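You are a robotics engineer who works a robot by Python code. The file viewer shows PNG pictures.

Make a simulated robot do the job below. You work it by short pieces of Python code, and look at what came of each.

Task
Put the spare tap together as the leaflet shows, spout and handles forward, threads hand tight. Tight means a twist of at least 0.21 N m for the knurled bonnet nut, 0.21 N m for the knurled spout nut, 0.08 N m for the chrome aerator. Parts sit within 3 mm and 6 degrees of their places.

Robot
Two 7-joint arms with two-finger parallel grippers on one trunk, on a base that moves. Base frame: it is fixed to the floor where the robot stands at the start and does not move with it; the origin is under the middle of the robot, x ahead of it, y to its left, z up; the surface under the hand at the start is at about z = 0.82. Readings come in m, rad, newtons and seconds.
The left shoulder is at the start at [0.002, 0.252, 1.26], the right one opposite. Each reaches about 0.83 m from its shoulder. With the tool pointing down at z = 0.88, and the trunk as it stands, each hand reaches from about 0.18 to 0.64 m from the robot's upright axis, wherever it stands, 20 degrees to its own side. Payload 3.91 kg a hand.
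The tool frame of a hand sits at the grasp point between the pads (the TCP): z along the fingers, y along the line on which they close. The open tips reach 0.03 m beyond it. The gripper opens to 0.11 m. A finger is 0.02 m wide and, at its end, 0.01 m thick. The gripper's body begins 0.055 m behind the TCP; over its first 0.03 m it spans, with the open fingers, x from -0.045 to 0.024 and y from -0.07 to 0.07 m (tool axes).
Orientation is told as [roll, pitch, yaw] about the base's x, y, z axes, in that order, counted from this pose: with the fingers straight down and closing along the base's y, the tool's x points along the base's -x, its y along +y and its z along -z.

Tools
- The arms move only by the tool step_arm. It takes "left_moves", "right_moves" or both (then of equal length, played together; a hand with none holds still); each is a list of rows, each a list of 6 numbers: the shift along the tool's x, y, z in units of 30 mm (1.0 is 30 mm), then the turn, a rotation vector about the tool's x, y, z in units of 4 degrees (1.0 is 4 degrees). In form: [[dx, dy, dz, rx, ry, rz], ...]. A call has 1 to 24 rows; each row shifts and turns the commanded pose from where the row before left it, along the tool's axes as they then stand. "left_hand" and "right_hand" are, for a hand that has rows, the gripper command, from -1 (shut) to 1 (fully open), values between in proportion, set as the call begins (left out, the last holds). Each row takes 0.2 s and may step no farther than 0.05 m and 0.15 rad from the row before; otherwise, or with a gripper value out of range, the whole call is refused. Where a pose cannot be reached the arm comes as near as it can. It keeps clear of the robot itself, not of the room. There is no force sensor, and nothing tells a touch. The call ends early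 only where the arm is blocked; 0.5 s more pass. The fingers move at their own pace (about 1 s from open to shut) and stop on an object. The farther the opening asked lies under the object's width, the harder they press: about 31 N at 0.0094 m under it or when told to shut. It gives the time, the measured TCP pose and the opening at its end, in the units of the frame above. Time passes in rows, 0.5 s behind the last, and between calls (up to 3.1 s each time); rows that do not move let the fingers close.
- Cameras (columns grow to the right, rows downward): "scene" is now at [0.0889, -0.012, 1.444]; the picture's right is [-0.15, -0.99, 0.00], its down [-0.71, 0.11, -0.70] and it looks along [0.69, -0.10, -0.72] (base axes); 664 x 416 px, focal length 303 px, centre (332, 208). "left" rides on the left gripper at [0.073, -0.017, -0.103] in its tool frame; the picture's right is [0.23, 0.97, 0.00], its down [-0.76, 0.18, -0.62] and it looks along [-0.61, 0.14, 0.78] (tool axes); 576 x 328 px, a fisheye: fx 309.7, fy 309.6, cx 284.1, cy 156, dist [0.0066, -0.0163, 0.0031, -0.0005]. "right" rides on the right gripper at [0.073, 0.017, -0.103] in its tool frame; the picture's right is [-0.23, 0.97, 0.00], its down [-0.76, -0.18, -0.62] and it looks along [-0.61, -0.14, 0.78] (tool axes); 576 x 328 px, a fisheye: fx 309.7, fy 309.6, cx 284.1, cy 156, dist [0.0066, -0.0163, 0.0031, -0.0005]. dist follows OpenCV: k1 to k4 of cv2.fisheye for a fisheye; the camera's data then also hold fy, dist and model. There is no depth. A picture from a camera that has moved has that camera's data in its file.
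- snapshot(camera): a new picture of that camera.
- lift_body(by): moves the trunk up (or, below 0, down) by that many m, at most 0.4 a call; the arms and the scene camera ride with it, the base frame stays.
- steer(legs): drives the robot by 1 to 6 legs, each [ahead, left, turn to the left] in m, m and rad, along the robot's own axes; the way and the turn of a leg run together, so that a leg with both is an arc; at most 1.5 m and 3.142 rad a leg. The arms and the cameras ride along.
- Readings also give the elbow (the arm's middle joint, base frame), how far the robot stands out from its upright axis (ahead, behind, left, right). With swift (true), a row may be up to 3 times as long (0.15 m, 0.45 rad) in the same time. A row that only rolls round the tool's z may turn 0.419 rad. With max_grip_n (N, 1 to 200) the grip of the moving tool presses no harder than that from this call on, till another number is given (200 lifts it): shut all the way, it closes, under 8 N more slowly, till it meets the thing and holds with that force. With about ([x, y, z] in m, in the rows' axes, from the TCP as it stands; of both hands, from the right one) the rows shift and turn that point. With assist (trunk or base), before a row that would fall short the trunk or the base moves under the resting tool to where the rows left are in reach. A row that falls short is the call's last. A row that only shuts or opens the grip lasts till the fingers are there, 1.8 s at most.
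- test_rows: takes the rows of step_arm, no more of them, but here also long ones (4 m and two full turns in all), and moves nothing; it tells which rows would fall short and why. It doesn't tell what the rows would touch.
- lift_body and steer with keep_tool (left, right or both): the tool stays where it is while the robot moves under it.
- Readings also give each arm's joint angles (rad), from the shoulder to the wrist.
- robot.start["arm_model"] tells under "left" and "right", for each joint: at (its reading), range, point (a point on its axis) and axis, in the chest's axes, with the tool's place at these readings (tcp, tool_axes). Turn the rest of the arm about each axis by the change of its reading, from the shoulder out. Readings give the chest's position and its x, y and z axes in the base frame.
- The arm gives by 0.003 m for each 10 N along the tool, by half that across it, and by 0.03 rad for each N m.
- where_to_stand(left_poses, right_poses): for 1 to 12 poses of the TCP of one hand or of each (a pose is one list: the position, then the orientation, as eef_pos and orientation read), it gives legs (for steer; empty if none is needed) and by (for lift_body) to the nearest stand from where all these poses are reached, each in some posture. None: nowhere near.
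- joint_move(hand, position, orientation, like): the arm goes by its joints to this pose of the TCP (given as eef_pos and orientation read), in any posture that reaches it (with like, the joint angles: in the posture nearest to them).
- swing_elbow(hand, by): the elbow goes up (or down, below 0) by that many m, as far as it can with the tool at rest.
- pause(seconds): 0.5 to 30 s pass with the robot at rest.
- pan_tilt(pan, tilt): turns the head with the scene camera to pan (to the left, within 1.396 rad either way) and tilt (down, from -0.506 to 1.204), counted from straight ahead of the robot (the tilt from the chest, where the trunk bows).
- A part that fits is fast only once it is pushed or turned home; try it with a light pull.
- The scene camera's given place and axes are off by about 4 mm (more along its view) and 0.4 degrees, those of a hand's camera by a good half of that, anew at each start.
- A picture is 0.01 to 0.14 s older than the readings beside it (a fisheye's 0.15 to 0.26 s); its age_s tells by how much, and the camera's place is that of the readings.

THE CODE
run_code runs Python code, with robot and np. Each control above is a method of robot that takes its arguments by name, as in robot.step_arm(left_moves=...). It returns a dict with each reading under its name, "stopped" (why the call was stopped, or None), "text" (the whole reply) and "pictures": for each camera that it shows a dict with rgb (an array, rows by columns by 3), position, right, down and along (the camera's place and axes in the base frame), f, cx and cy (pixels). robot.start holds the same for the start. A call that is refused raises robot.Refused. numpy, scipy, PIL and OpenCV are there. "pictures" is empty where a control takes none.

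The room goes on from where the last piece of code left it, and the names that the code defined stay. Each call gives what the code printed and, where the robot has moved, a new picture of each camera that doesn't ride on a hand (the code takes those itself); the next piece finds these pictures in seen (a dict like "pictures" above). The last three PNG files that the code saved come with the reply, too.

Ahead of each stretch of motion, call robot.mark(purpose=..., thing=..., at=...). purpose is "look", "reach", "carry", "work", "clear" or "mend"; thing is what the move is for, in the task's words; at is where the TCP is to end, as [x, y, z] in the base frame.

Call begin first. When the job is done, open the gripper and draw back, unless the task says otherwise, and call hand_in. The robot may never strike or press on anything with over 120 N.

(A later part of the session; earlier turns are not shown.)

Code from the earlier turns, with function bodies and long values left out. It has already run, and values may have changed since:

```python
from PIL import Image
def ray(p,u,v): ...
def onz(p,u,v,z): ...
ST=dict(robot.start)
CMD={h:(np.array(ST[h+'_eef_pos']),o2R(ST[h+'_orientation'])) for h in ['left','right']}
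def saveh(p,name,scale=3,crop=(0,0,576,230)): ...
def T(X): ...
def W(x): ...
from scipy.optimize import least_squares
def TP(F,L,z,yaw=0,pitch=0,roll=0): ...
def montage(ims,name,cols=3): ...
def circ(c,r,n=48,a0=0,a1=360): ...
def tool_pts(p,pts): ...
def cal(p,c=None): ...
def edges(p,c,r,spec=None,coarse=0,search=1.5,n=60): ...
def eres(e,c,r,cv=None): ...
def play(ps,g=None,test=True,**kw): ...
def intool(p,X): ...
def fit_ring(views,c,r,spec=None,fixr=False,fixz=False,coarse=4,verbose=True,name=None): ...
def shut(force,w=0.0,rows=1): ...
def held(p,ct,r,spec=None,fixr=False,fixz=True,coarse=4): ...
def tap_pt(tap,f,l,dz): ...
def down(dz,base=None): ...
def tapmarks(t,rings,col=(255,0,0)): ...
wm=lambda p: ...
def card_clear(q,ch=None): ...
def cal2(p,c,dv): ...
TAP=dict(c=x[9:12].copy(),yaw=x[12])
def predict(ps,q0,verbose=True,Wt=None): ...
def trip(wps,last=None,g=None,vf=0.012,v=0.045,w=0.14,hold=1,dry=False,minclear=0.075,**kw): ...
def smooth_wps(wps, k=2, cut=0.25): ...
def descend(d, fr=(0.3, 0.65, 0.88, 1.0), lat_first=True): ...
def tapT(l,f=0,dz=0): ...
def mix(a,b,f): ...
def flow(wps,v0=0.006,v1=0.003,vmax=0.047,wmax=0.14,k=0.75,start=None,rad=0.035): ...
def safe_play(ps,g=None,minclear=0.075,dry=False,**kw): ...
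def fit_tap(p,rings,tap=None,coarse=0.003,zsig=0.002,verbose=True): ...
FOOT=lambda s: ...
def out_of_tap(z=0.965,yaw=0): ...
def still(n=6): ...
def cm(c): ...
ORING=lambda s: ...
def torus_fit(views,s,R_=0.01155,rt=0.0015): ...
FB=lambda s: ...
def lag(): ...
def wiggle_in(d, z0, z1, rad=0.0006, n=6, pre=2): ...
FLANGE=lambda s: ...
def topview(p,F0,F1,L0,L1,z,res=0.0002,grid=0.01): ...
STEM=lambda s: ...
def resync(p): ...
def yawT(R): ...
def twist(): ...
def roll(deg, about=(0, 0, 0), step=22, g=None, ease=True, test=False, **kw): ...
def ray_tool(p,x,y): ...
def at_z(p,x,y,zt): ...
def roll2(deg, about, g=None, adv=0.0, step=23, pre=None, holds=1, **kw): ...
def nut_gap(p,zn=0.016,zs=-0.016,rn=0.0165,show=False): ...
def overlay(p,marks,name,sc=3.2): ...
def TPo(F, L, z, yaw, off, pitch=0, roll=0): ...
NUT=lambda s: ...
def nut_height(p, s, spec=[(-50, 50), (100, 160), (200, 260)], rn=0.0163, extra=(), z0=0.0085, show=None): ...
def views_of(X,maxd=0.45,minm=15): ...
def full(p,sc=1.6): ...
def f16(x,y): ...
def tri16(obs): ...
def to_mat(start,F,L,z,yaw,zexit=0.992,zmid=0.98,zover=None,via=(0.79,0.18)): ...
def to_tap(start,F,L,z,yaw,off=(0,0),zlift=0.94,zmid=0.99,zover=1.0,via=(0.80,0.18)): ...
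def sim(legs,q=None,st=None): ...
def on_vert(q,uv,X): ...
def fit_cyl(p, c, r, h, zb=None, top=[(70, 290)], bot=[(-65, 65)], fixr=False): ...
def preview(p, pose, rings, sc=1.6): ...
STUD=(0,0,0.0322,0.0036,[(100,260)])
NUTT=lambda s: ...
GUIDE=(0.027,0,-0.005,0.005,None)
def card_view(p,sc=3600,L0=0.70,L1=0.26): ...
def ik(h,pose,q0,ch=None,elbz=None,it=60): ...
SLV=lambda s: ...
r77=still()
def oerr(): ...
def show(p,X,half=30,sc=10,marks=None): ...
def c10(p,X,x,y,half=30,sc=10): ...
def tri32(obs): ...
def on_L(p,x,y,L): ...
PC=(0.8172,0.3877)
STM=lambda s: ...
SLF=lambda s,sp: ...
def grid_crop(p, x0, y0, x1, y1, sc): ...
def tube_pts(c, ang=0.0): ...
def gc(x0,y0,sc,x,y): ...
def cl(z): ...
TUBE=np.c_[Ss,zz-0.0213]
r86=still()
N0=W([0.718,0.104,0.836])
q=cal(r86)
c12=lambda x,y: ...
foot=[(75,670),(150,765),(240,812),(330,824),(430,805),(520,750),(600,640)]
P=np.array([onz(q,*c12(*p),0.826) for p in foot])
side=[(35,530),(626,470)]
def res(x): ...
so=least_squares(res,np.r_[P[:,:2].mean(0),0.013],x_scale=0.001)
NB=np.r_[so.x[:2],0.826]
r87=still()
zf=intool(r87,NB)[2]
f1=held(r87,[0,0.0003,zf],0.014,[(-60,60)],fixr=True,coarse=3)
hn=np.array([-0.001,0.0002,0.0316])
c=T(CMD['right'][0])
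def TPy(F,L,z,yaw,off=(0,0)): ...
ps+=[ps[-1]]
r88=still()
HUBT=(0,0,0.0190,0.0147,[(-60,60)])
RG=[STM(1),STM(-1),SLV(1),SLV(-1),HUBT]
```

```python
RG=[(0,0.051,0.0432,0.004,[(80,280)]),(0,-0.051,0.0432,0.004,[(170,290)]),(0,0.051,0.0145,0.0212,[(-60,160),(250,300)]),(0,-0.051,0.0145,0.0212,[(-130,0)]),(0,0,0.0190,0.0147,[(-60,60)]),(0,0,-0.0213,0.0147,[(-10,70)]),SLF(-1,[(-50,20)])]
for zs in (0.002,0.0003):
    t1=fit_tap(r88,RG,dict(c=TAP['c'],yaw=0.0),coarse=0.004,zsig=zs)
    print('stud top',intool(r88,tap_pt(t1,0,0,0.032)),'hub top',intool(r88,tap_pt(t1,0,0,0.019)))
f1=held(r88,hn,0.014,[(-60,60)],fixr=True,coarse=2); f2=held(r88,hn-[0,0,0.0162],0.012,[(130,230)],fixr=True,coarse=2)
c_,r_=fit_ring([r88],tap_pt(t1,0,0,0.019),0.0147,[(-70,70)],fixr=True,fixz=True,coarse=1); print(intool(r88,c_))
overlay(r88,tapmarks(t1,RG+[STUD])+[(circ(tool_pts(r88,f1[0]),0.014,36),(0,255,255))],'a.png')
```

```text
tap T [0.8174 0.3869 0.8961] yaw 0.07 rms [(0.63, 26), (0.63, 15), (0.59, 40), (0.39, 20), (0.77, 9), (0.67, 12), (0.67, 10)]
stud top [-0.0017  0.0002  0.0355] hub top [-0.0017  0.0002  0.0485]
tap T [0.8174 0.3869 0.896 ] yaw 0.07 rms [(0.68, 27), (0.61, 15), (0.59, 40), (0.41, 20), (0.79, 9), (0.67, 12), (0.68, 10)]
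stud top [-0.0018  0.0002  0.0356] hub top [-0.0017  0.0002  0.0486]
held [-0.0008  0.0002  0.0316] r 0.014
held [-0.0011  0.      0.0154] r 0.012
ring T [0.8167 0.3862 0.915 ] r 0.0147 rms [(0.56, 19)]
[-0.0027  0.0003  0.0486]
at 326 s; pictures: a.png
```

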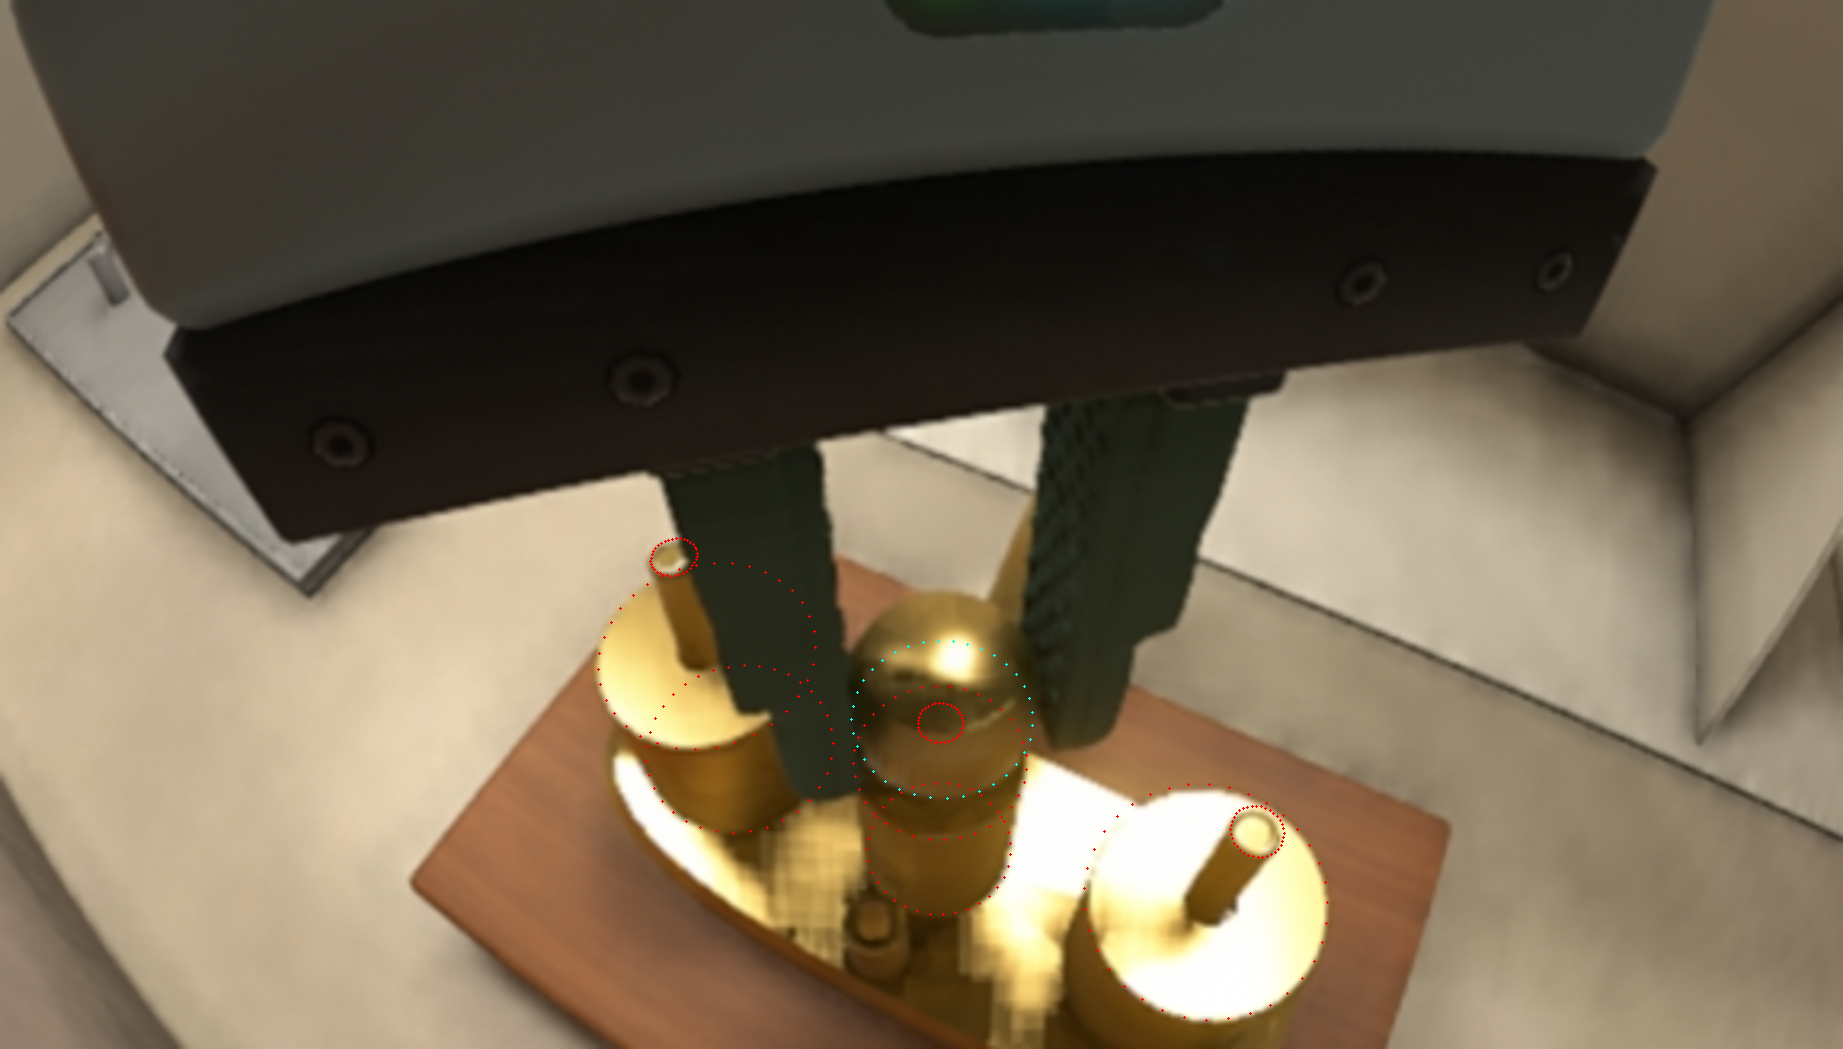

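```python
l0_=lag(); ps=wiggle_in([-0.0013,0.0],0.004,0.0095,rad=0.0008,n=6,pre=2); play(ps); print(l0_,lag())
r89=still(); print(lag())
t1=fit_tap(r89,RG,dict(c=TAP['c']+[0,0,0.0007],yaw=0.0),coarse=0.003,zsig=0.001)
print('stud top',intool(r89,tap_pt(t1,0,0,0.032)),'hub top',intool(r89,tap_pt(t1,0,0,0.019)))
f1=held(r89,hn,0.014,[(-60,60)],fixr=True,coarse=2); f2=held(r89,hn-[0,0,0.0162],0.012,[(130,230)],fixr=True,coarse=2); saveh(r89,'a.png',3.2)
```

```text
t 328.4 T [0.8174 0.3871 0.9533] w 0.0271 q [ 1.32  1.04 -1.34  1.28  1.42 -1.42 -2.7 ] elbT [0.674 0.121 1.192]
0.0008642280152467707 -9.874015091171362e-05
0.0001374541522325412
tap T [0.8186 0.3875 0.8957] yaw -0.09 rms [(0.73, 25), (0.72, 16), (0.54, 34), (0.48, 21), (0.8, 11), (0.62, 12), (0.71, 9)]
stud top [-0.0009 -0.0004  0.025 ] hub top [-0.0008 -0.0004  0.038 ]
held [-0.0005  0.0002  0.0316] r 0.014
held [-0.0006 -0.      0.0154] r 0.012
at 329 s; pictures: scene, a.png
```

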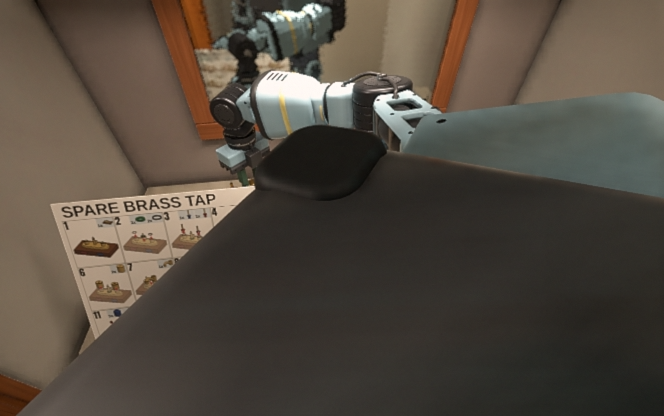

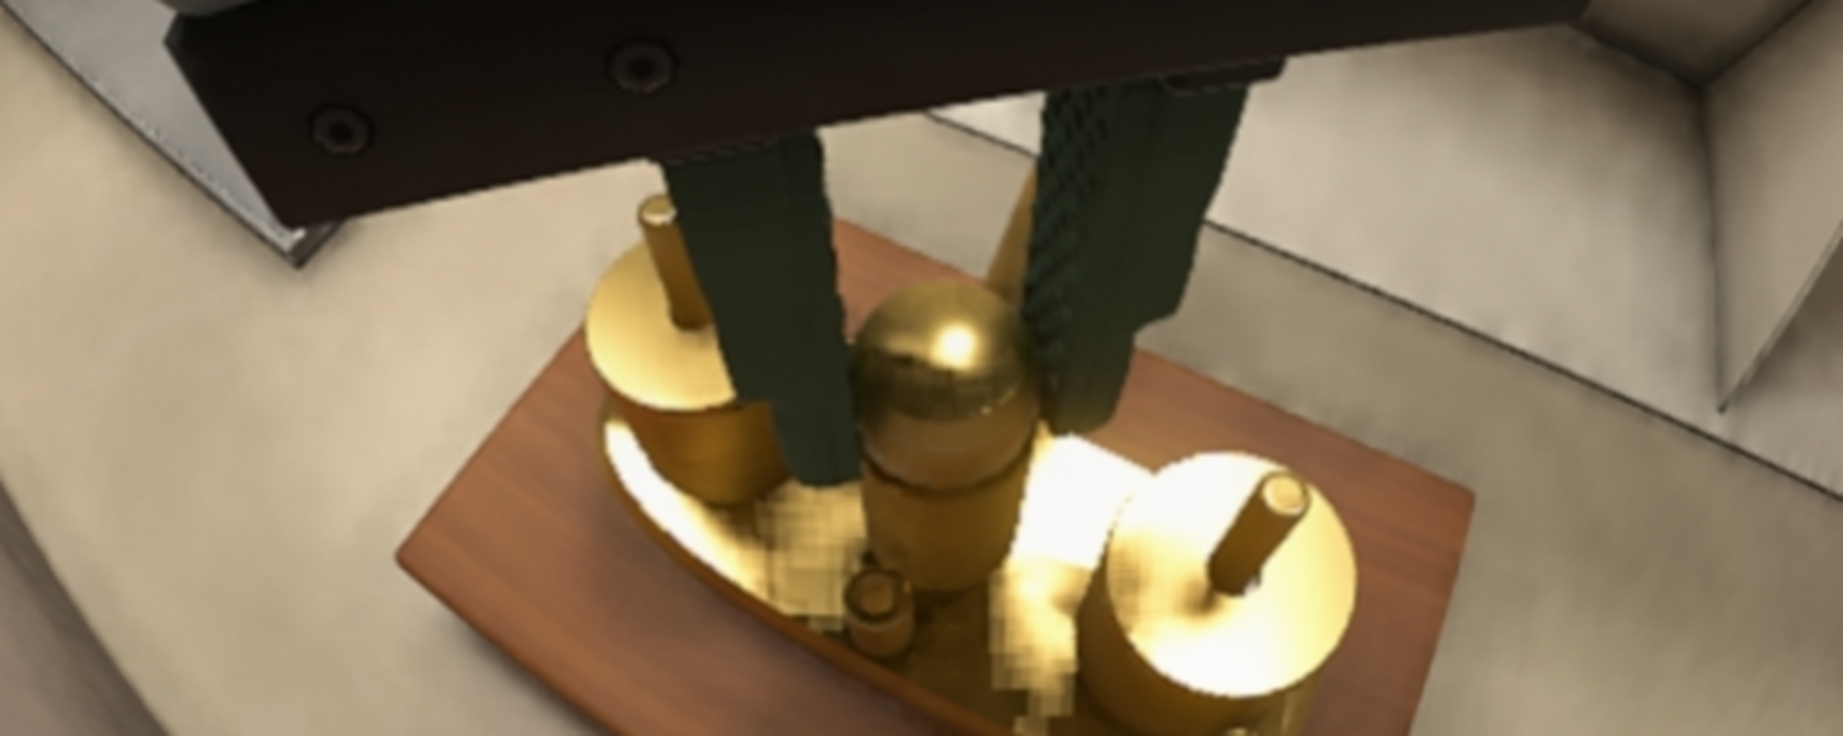

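```python
ps=descend([0,-0.0003,0.0052],fr=(0.45,0.85,1.0)); play(ps); print(lag())
r90=still(); print(lag(),oerr())
t1=fit_tap(r90,RG,dict(c=TAP['c']+[0,0,0.0007],yaw=0.0),coarse=0.003,zsig=0.001)
print('stud top',intool(r90,tap_pt(t1,0,0,0.032)),'hub top',intool(r90,tap_pt(t1,0,0,0.019)))
f2=held(r90,hn-[0,0,0.0162],0.012,[(130,230)],fixr=True,coarse=2); saveh(r90,'a.png',3.2)
```

```text
t 329.7 T [0.8173 0.387  0.9533] w 0.027 q [ 1.31  1.04 -1.34  1.27  1.42 -1.42 -2.7 ] elbT [0.674 0.121 1.192]
0.004097582828499702
0.00391845920976952 (array([-0.004 ,  0.001 ,  0.0018]), array([-0.0024,  0.0008,  0.0027]), array([ 0.0007, -0.0009,  0.005 ]), array([ 0.002 , -0.0017,  0.0028]))
tap T [0.8173 0.3872 0.8947] yaw -0.12 rms [(0.69, 21), (0.68, 14), (0.51, 34), (0.48, 21), (0.92, 9), (0.68, 13), (0.75, 9)]
stud top [-0.0008 -0.0005  0.0249] hub top [-0.0008 -0.0005  0.0379]
held [-0.0006 -0.      0.0154] r 0.012
at 330 s; pictures: scene, a.png
```

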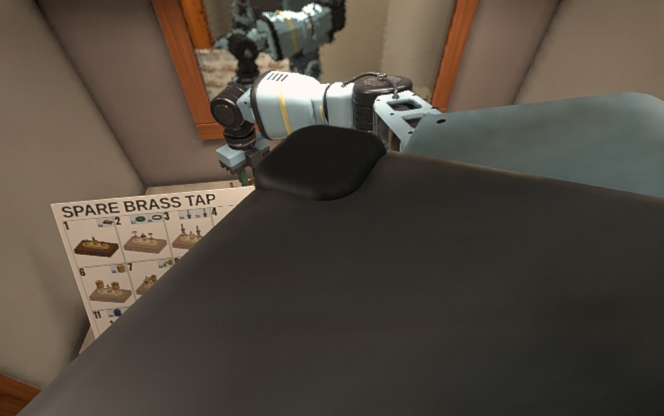

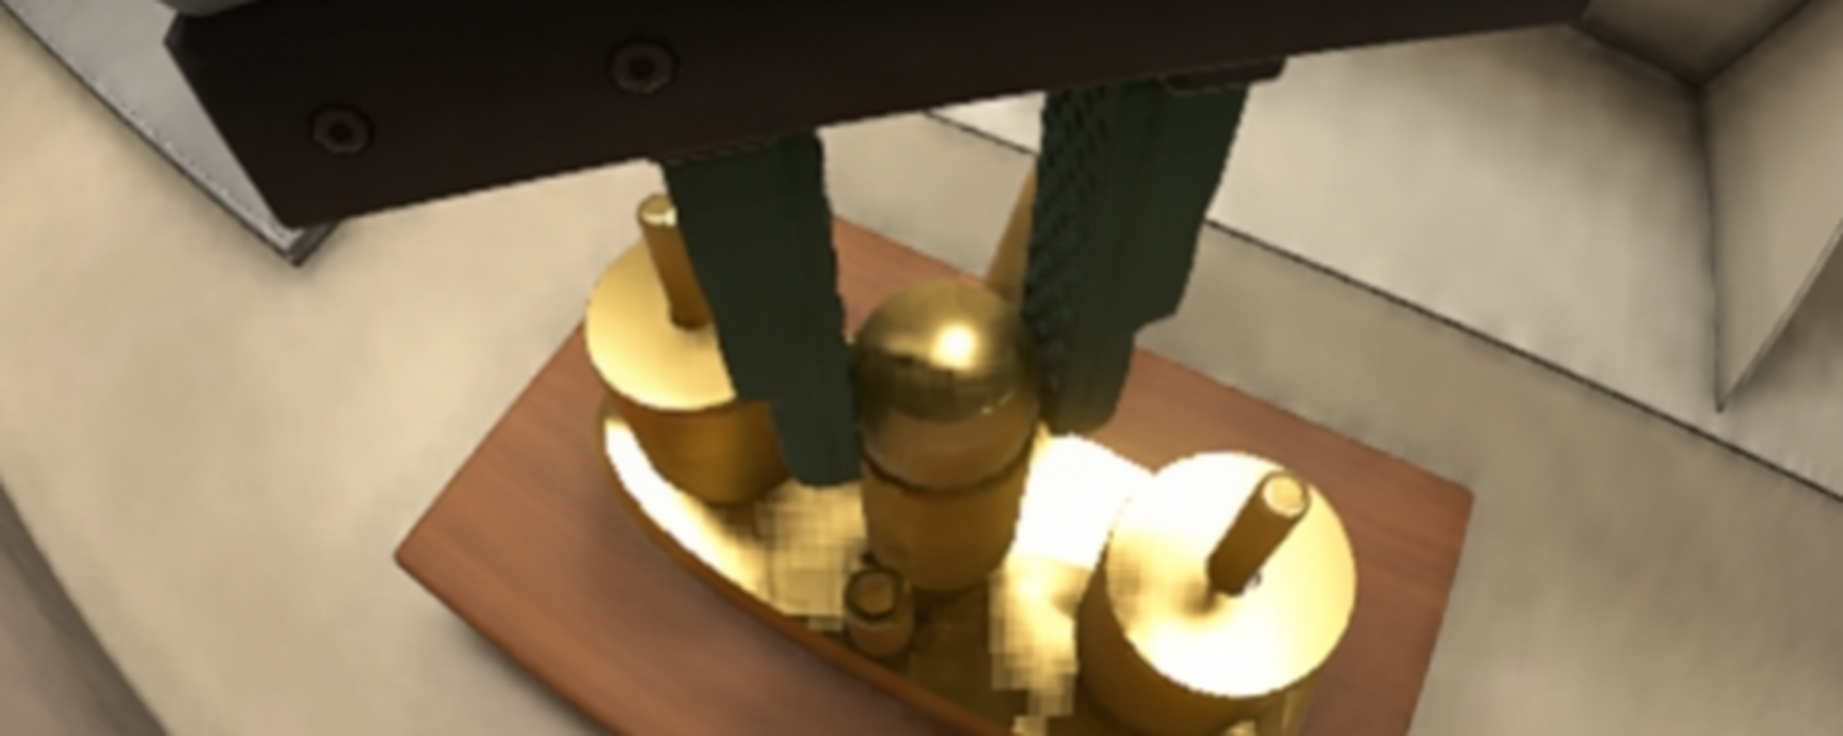

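```python
hn=np.array([-0.0006,0.0001,0.0316])
robot.mark(purpose='work',thing='knurled spout nut',at=[float(x) for x in CMD['right'][0]])
print(roll(322,hn,test=True))
r=roll2(322,hn,adv=0.0)
r91=still(); print(lag(),twist(),card_clear(ST['right_joint angles']))
overlay(r91,tapmarks(TAP,[STM(1),STM(-1),SLV(1),SLV(-1),HUBT]),'a.png')
```

```text
every row is in reach
t 333.7 dt 3.5 rows 15 yaw -100.0 T [0.8183 0.3879 0.9512] lag 0.0033 twist [0.16 0.13] w 0.0271 j7 2.902
0.002973684606529803 [0.16 0.12] (np.float64(0.117), np.float64(0.41), np.float64(0.174))
at 334 s; pictures: scene, a.png
```

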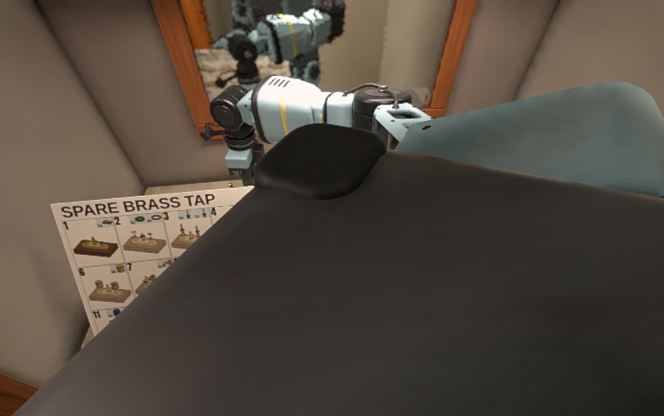

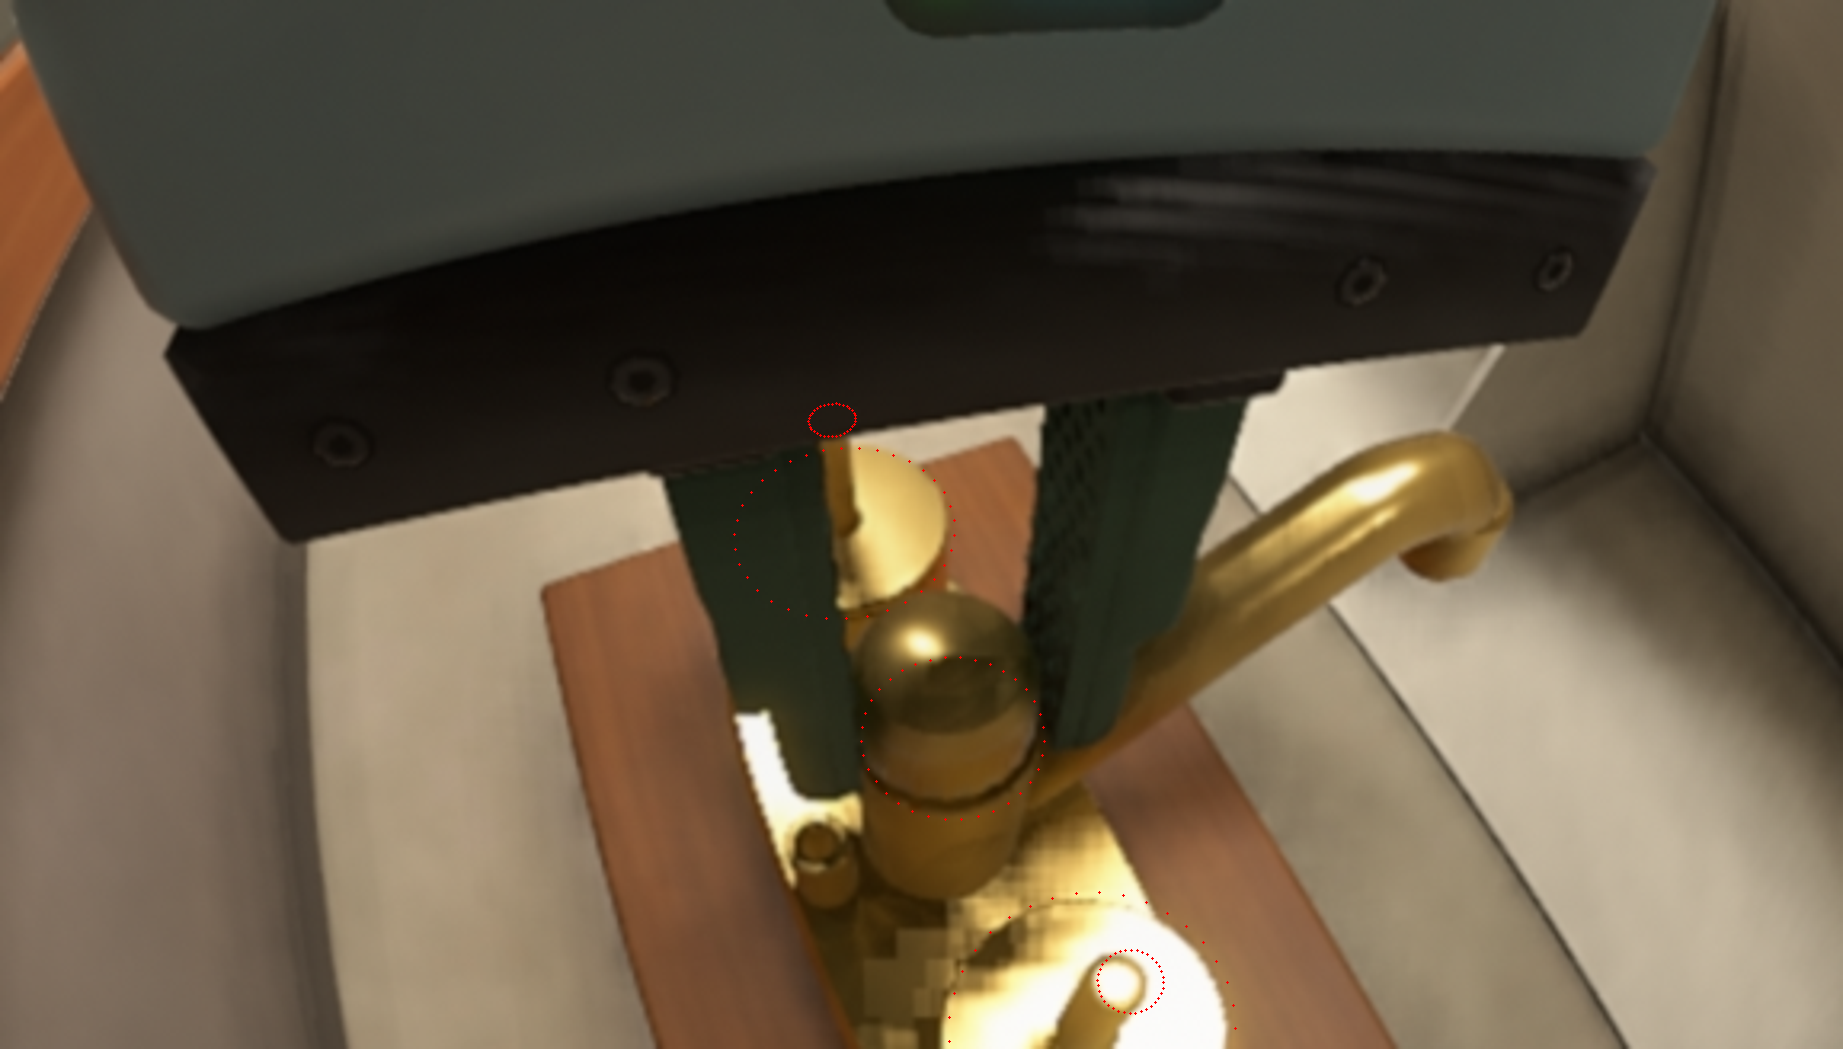

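```python
RG91=[(0,0.051,0.0432,0.004,[(60,300)]),(0,0.051,0.0145,0.0212,[(100,260)]),(0,-0.051,0.0145,0.0212,[(20,150)]),(0,0,0.0190,0.0143,[(-60,60)]),(0,0,-0.0213,0.0147,[(-60,60)])]
t1=fit_tap(r91,RG91,dict(c=TAP['c']+[0,0,0.0004],yaw=0.0),coarse=0.003,zsig=0.001)
print('hub top',intool(r91,tap_pt(t1,0,0,0.019)))
def spout_marks(t,ang=0.0,col=(0,255,255)):
    a=np.radians(ang); P=lambda s,dz:tap_pt(t,-s*np.cos(a),-s*np.sin(a),dz)
    return [(np.array([P(s,z) for s,z in TUBE[::4]]),col),(circ(P(0.1095,0.015),0.0107,30),col),(circ(P(0.1095,0.031),0.0107,30),col)]
overlay(r91,tapmarks(t1,RG91)+spout_marks(t1),'a.png')
```

```text
tap T [0.8195 0.3884 0.8969] yaw 0.09 rms [(0.31, 41), (0.71, 17), (0.36, 22), (0.82, 16), (0.28, 21)]
hub top [-0.0001  0.0007  0.0351]
at 334 s; pictures: a.png
```

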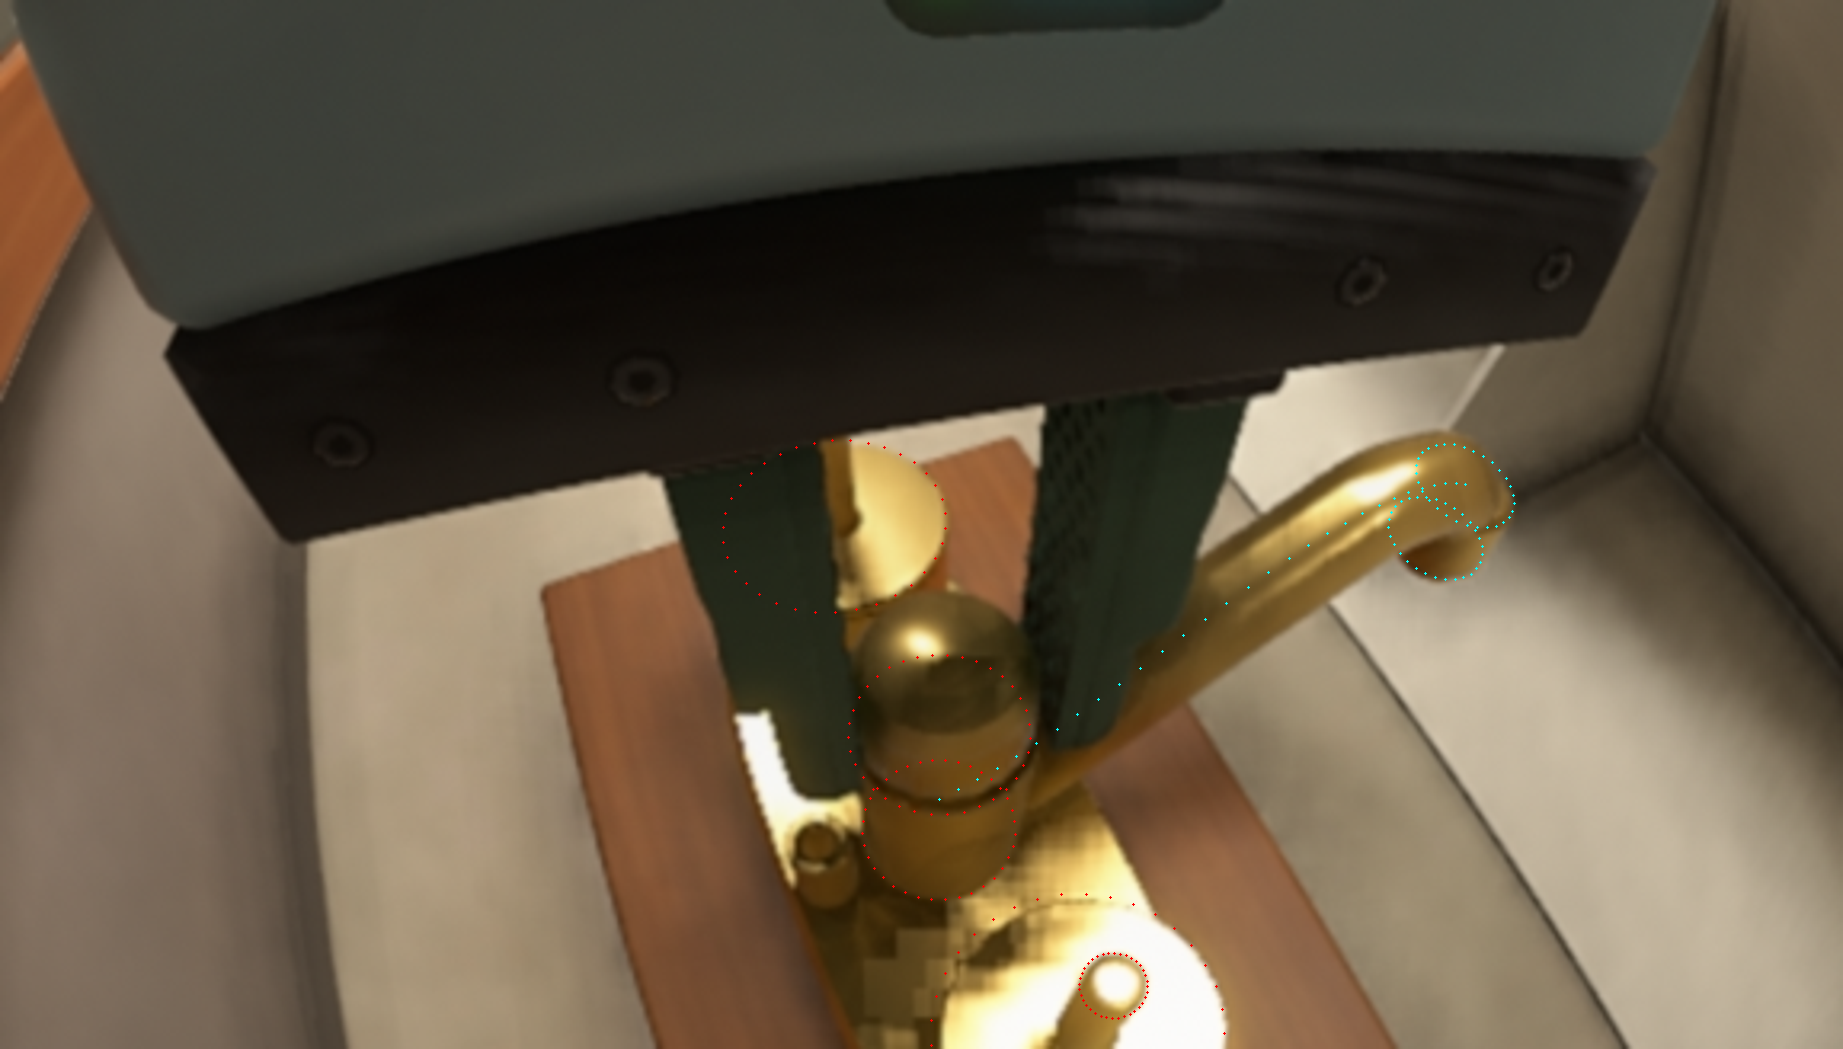

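```python
def snut(p,rings):
    t=fit_tap(p,rings,dict(c=TAP['c']+[0,0,0.0008],yaw=0.0),coarse=0.003,zsig=0.001,verbose=False)
    z=0.0205+0.0162+0.003
    for it in range(3):
        e=edges(p,tap_pt(t,0,0,z),0.012,[(130,230)],0,search=3 if it==0 else 1.2)
        so=least_squares(lambda x:eres(e,tap_pt(t,0,0,x[0]),0.012),[z],x_scale=0.001,loss='soft_l1',f_scale=0.3); z=so.x[0]
    print('nut foot dz',round(z-0.0162,4),'post in tool',intool(p,tap_pt(t,0,0,0.019)),'tap',np.round(T(t['c']),4)); return t
snut(r90,RG); snut(r91,RG91)
roll2(-322,hn,g=0.0355,pre=[0,0,-0.002],holds=2)
r92=still(); snut(r92,RG); saveh(r92,'b.png',3.2)
```

```text
nut foot dz 0.0246 post in tool [-0.0008 -0.0005  0.0378] tap [0.8173 0.3872 0.8948]
nut foot dz 0.0242 post in tool [-0.0001  0.0007  0.0351] tap [0.8195 0.3884 0.8969]
t 338.0 dt 3.8 rows 17 yaw -138.0 T [0.8146 0.3889 0.9514] lag 0.0007 twist [0.11 0.11] w 0.0359 j7 -2.693
nut foot dz 0.0239 post in tool [0.001  0.0017 0.0359] tap [0.8183 0.3869 0.8955]
at 338 s; pictures: scene, b.png
```

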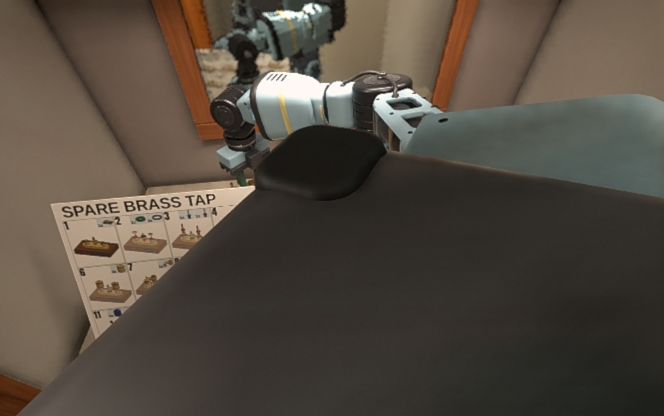

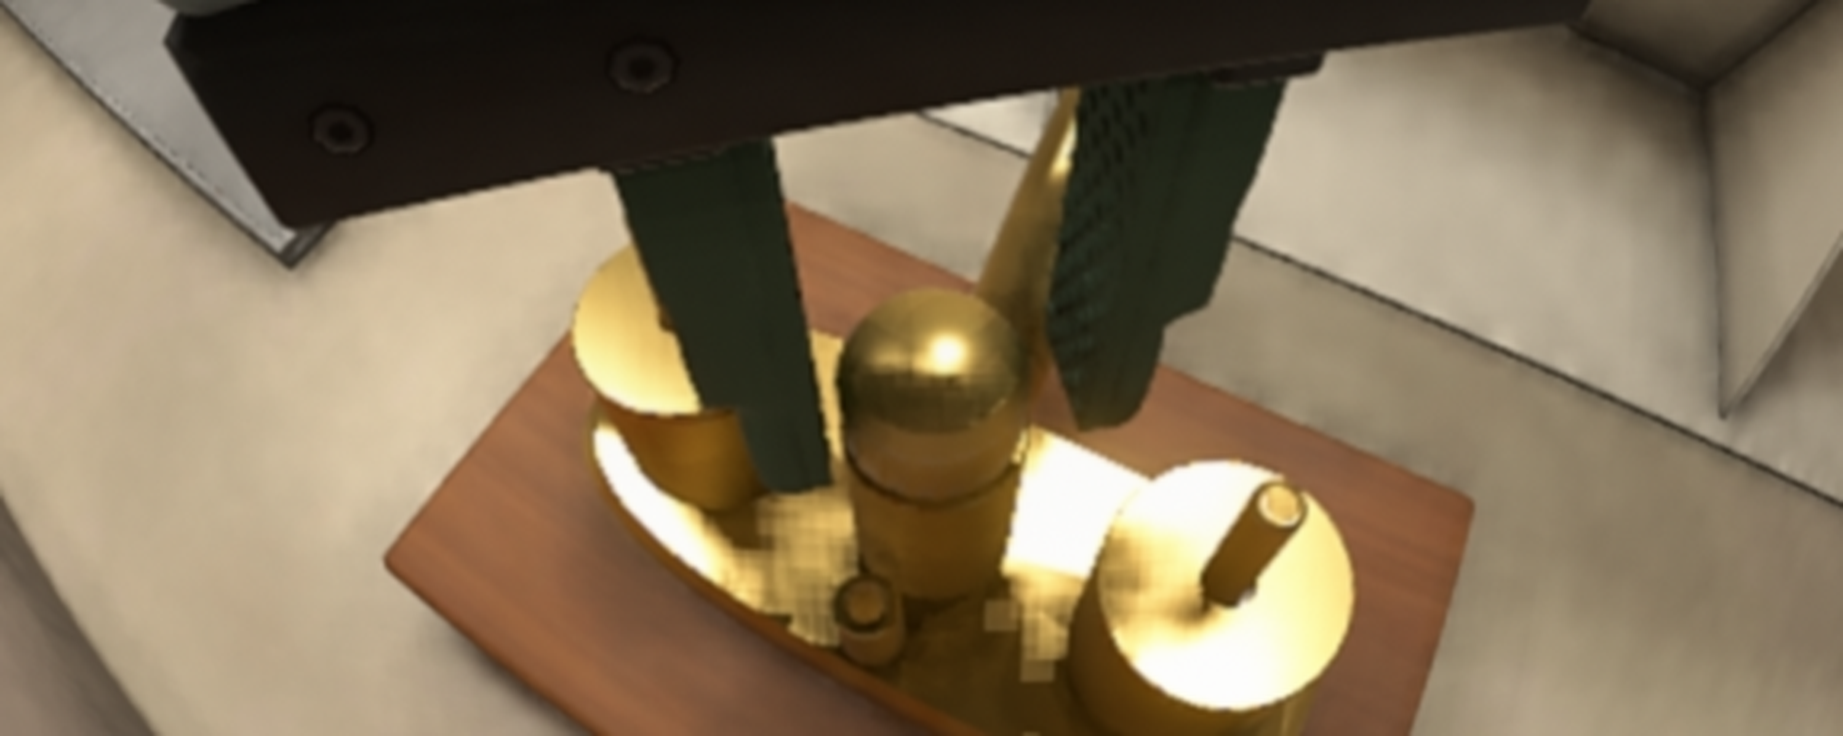

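```python
roll2(323,hn,g=0.0,pre=[0.0012,0.0014,0],adv=0.0008,holds=2,max_grip_n=15)
r93=still(); t1=snut(r93,RG91); print(twist())
overlay(r93,tapmarks(t1,RG91)+spout_marks(t1),'a.png')
```

```text
t 342.8 dt 4.3 rows 18 yaw -101.0 T [0.8177 0.386  0.9498] lag -0.0004 twist [ 0.05 -0.01] w 0.0272 j7 2.923
nut foot dz 0.0233 post in tool [0.0003 0.0007 0.034 ] tap [0.8182 0.3874 0.895 ]
[0.08 0.08]
at 343 s; pictures: scene, a.png
```

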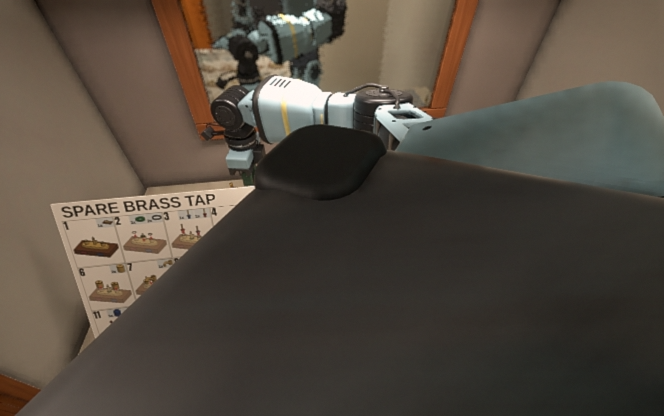

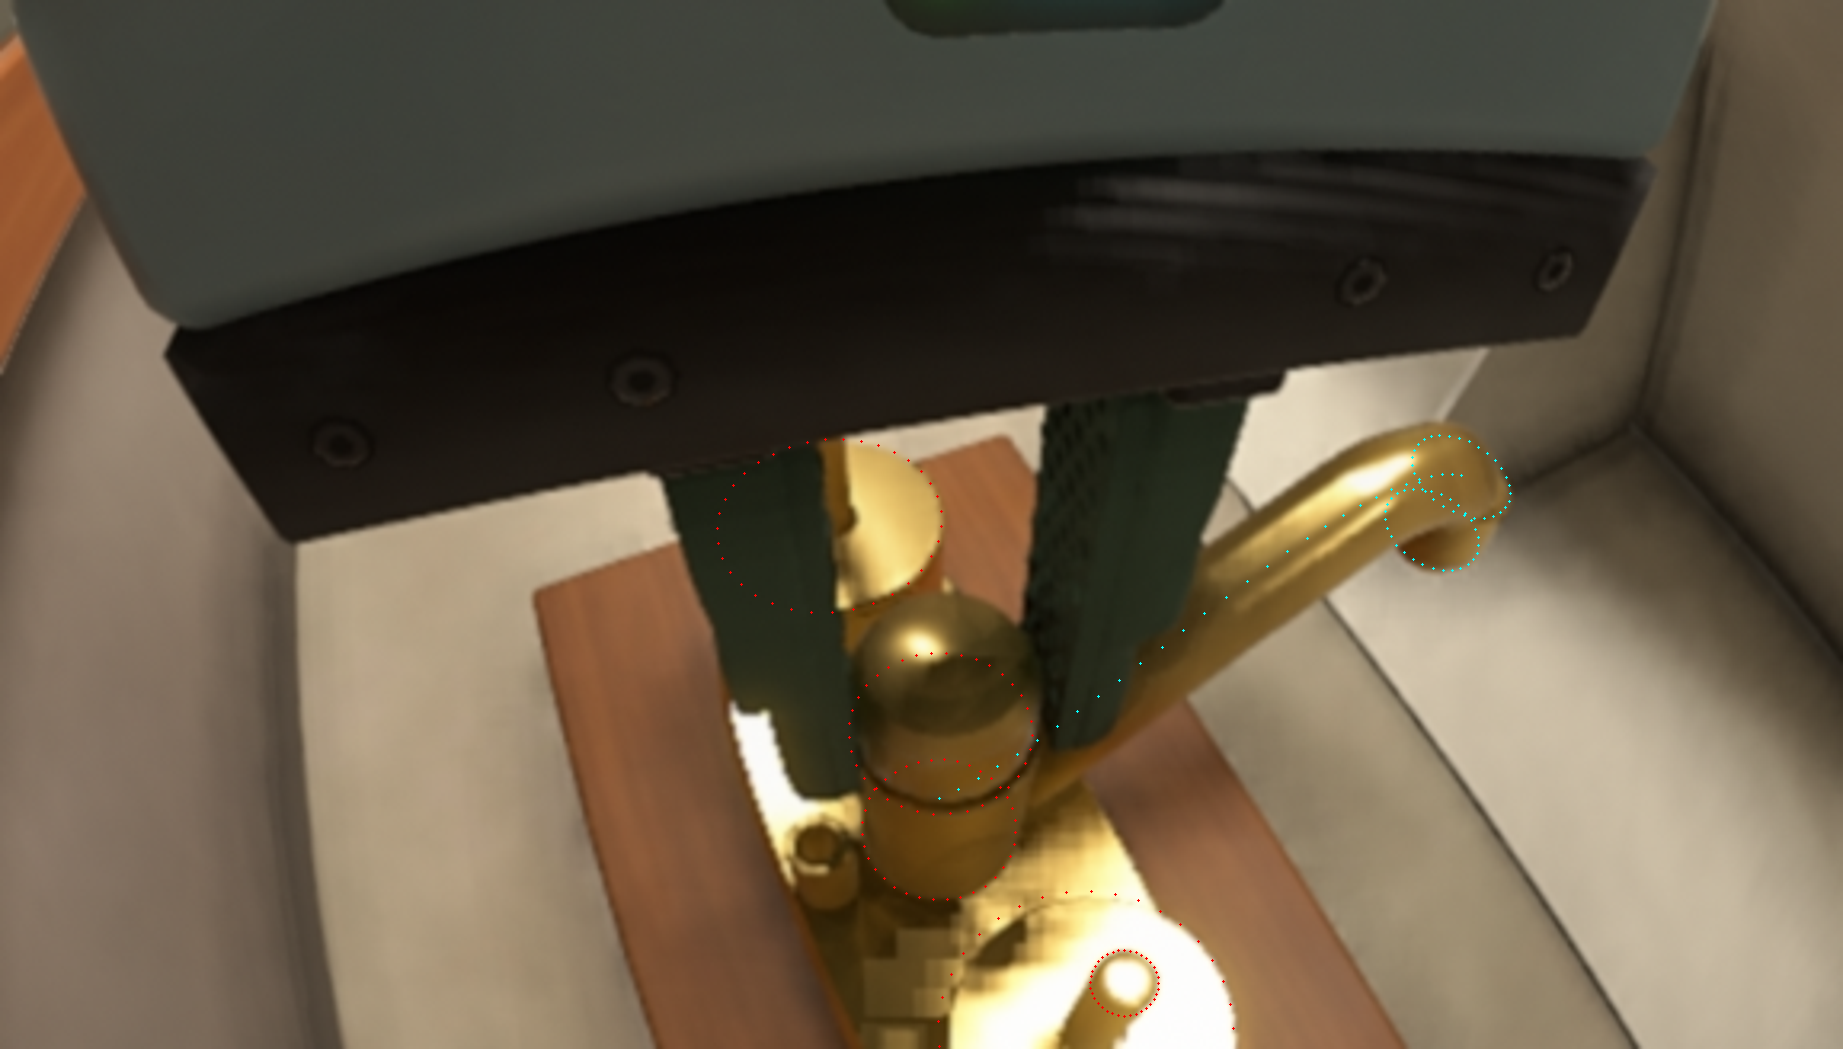

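```python
roll2(-323,hn,g=0.0355,pre=[0,0,-0.0005],holds=2)
roll2(200,hn,g=0.0,adv=0.0005,holds=2,max_grip_n=15)
r94=still(); print(twist())
RG94=[STM(1),STM(-1),(0,0.051,0.0145,0.0212,[(-40,40),(210,280)]),(0,-0.051,0.0145,0.0212,[(-40,40),(90,160)]),SLF(1,[(-50,50)]),SLF(-1,[(-50,50)])]
t1=snut(r94,RG94); overlay(r94,tapmarks(t1,RG94)+spout_marks(t1),'a.png')
```

```text
t 348.1 dt 4.8 rows 18 yaw -138.0 T [0.8178 0.3877 0.9529] lag 0.0024 twist [0.04 0.06] w 0.035 j7 -2.707
t 351.4 dt 3.3 rows 12 yaw 22.0 T [0.8167 0.3865 0.9503] lag 0.0013 twist [-0.01 -0.07] w 0.0272 j7 0.791
[-0.01 -0.07]
nut foot dz 0.023 post in tool [-0.0005  0.0003  0.0362] tap [0.8172 0.3878 0.8946]
at 352 s; pictures: scene, a.png
```

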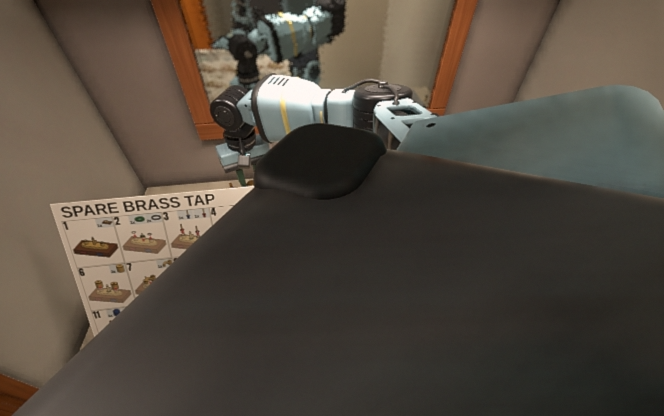

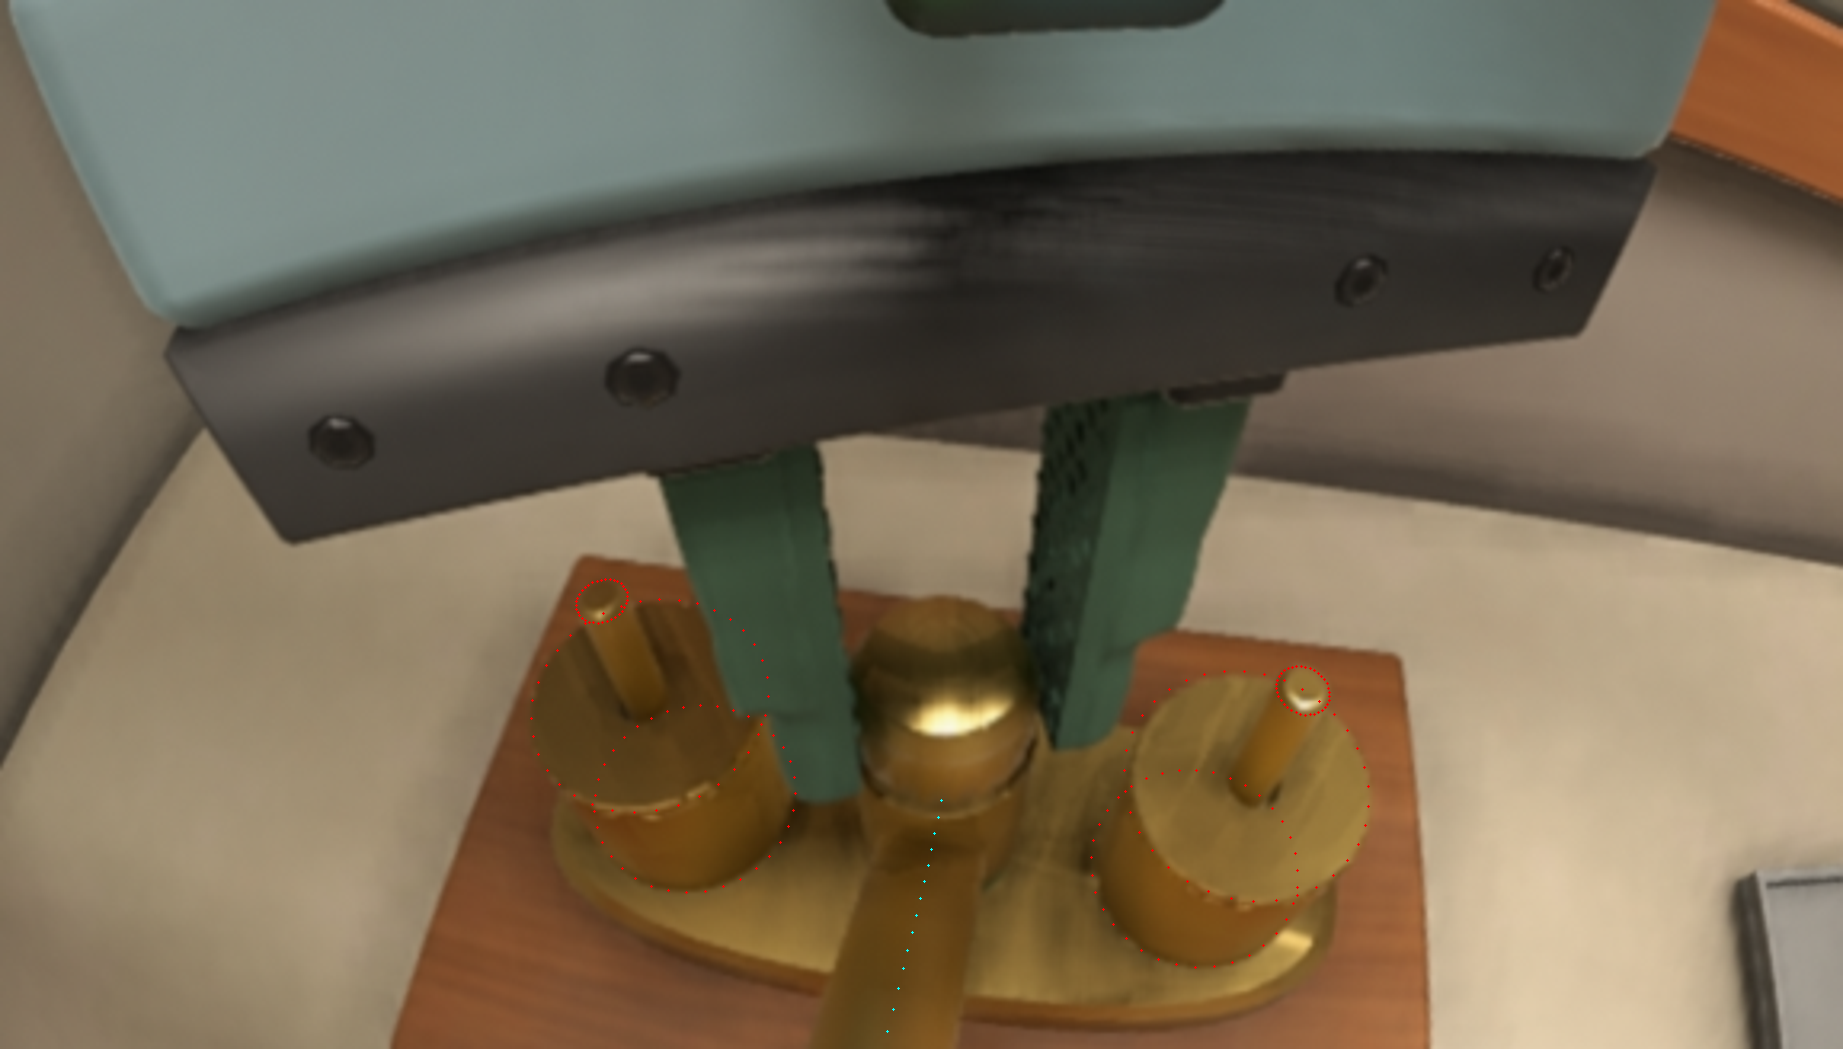

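```python
roll2(123,hn,adv=0.0003)
r95=still(); t1=snut(r95,RG91); print(twist())
overlay(r95,tapmarks(t1,RG91)+spout_marks(t1),'a.png')
```

```text
t 353.6 dt 1.7 rows 7 yaw -101.0 T [0.8169 0.3865 0.9504] lag 0.0013 twist [0.15 0.08] w 0.0272 j7 2.92
nut foot dz 0.0219 post in tool [-0.0004  0.0008  0.0342] tap [0.8184 0.3883 0.896 ]
[-0.02  0.08]
at 354 s; pictures: scene, a.png
```

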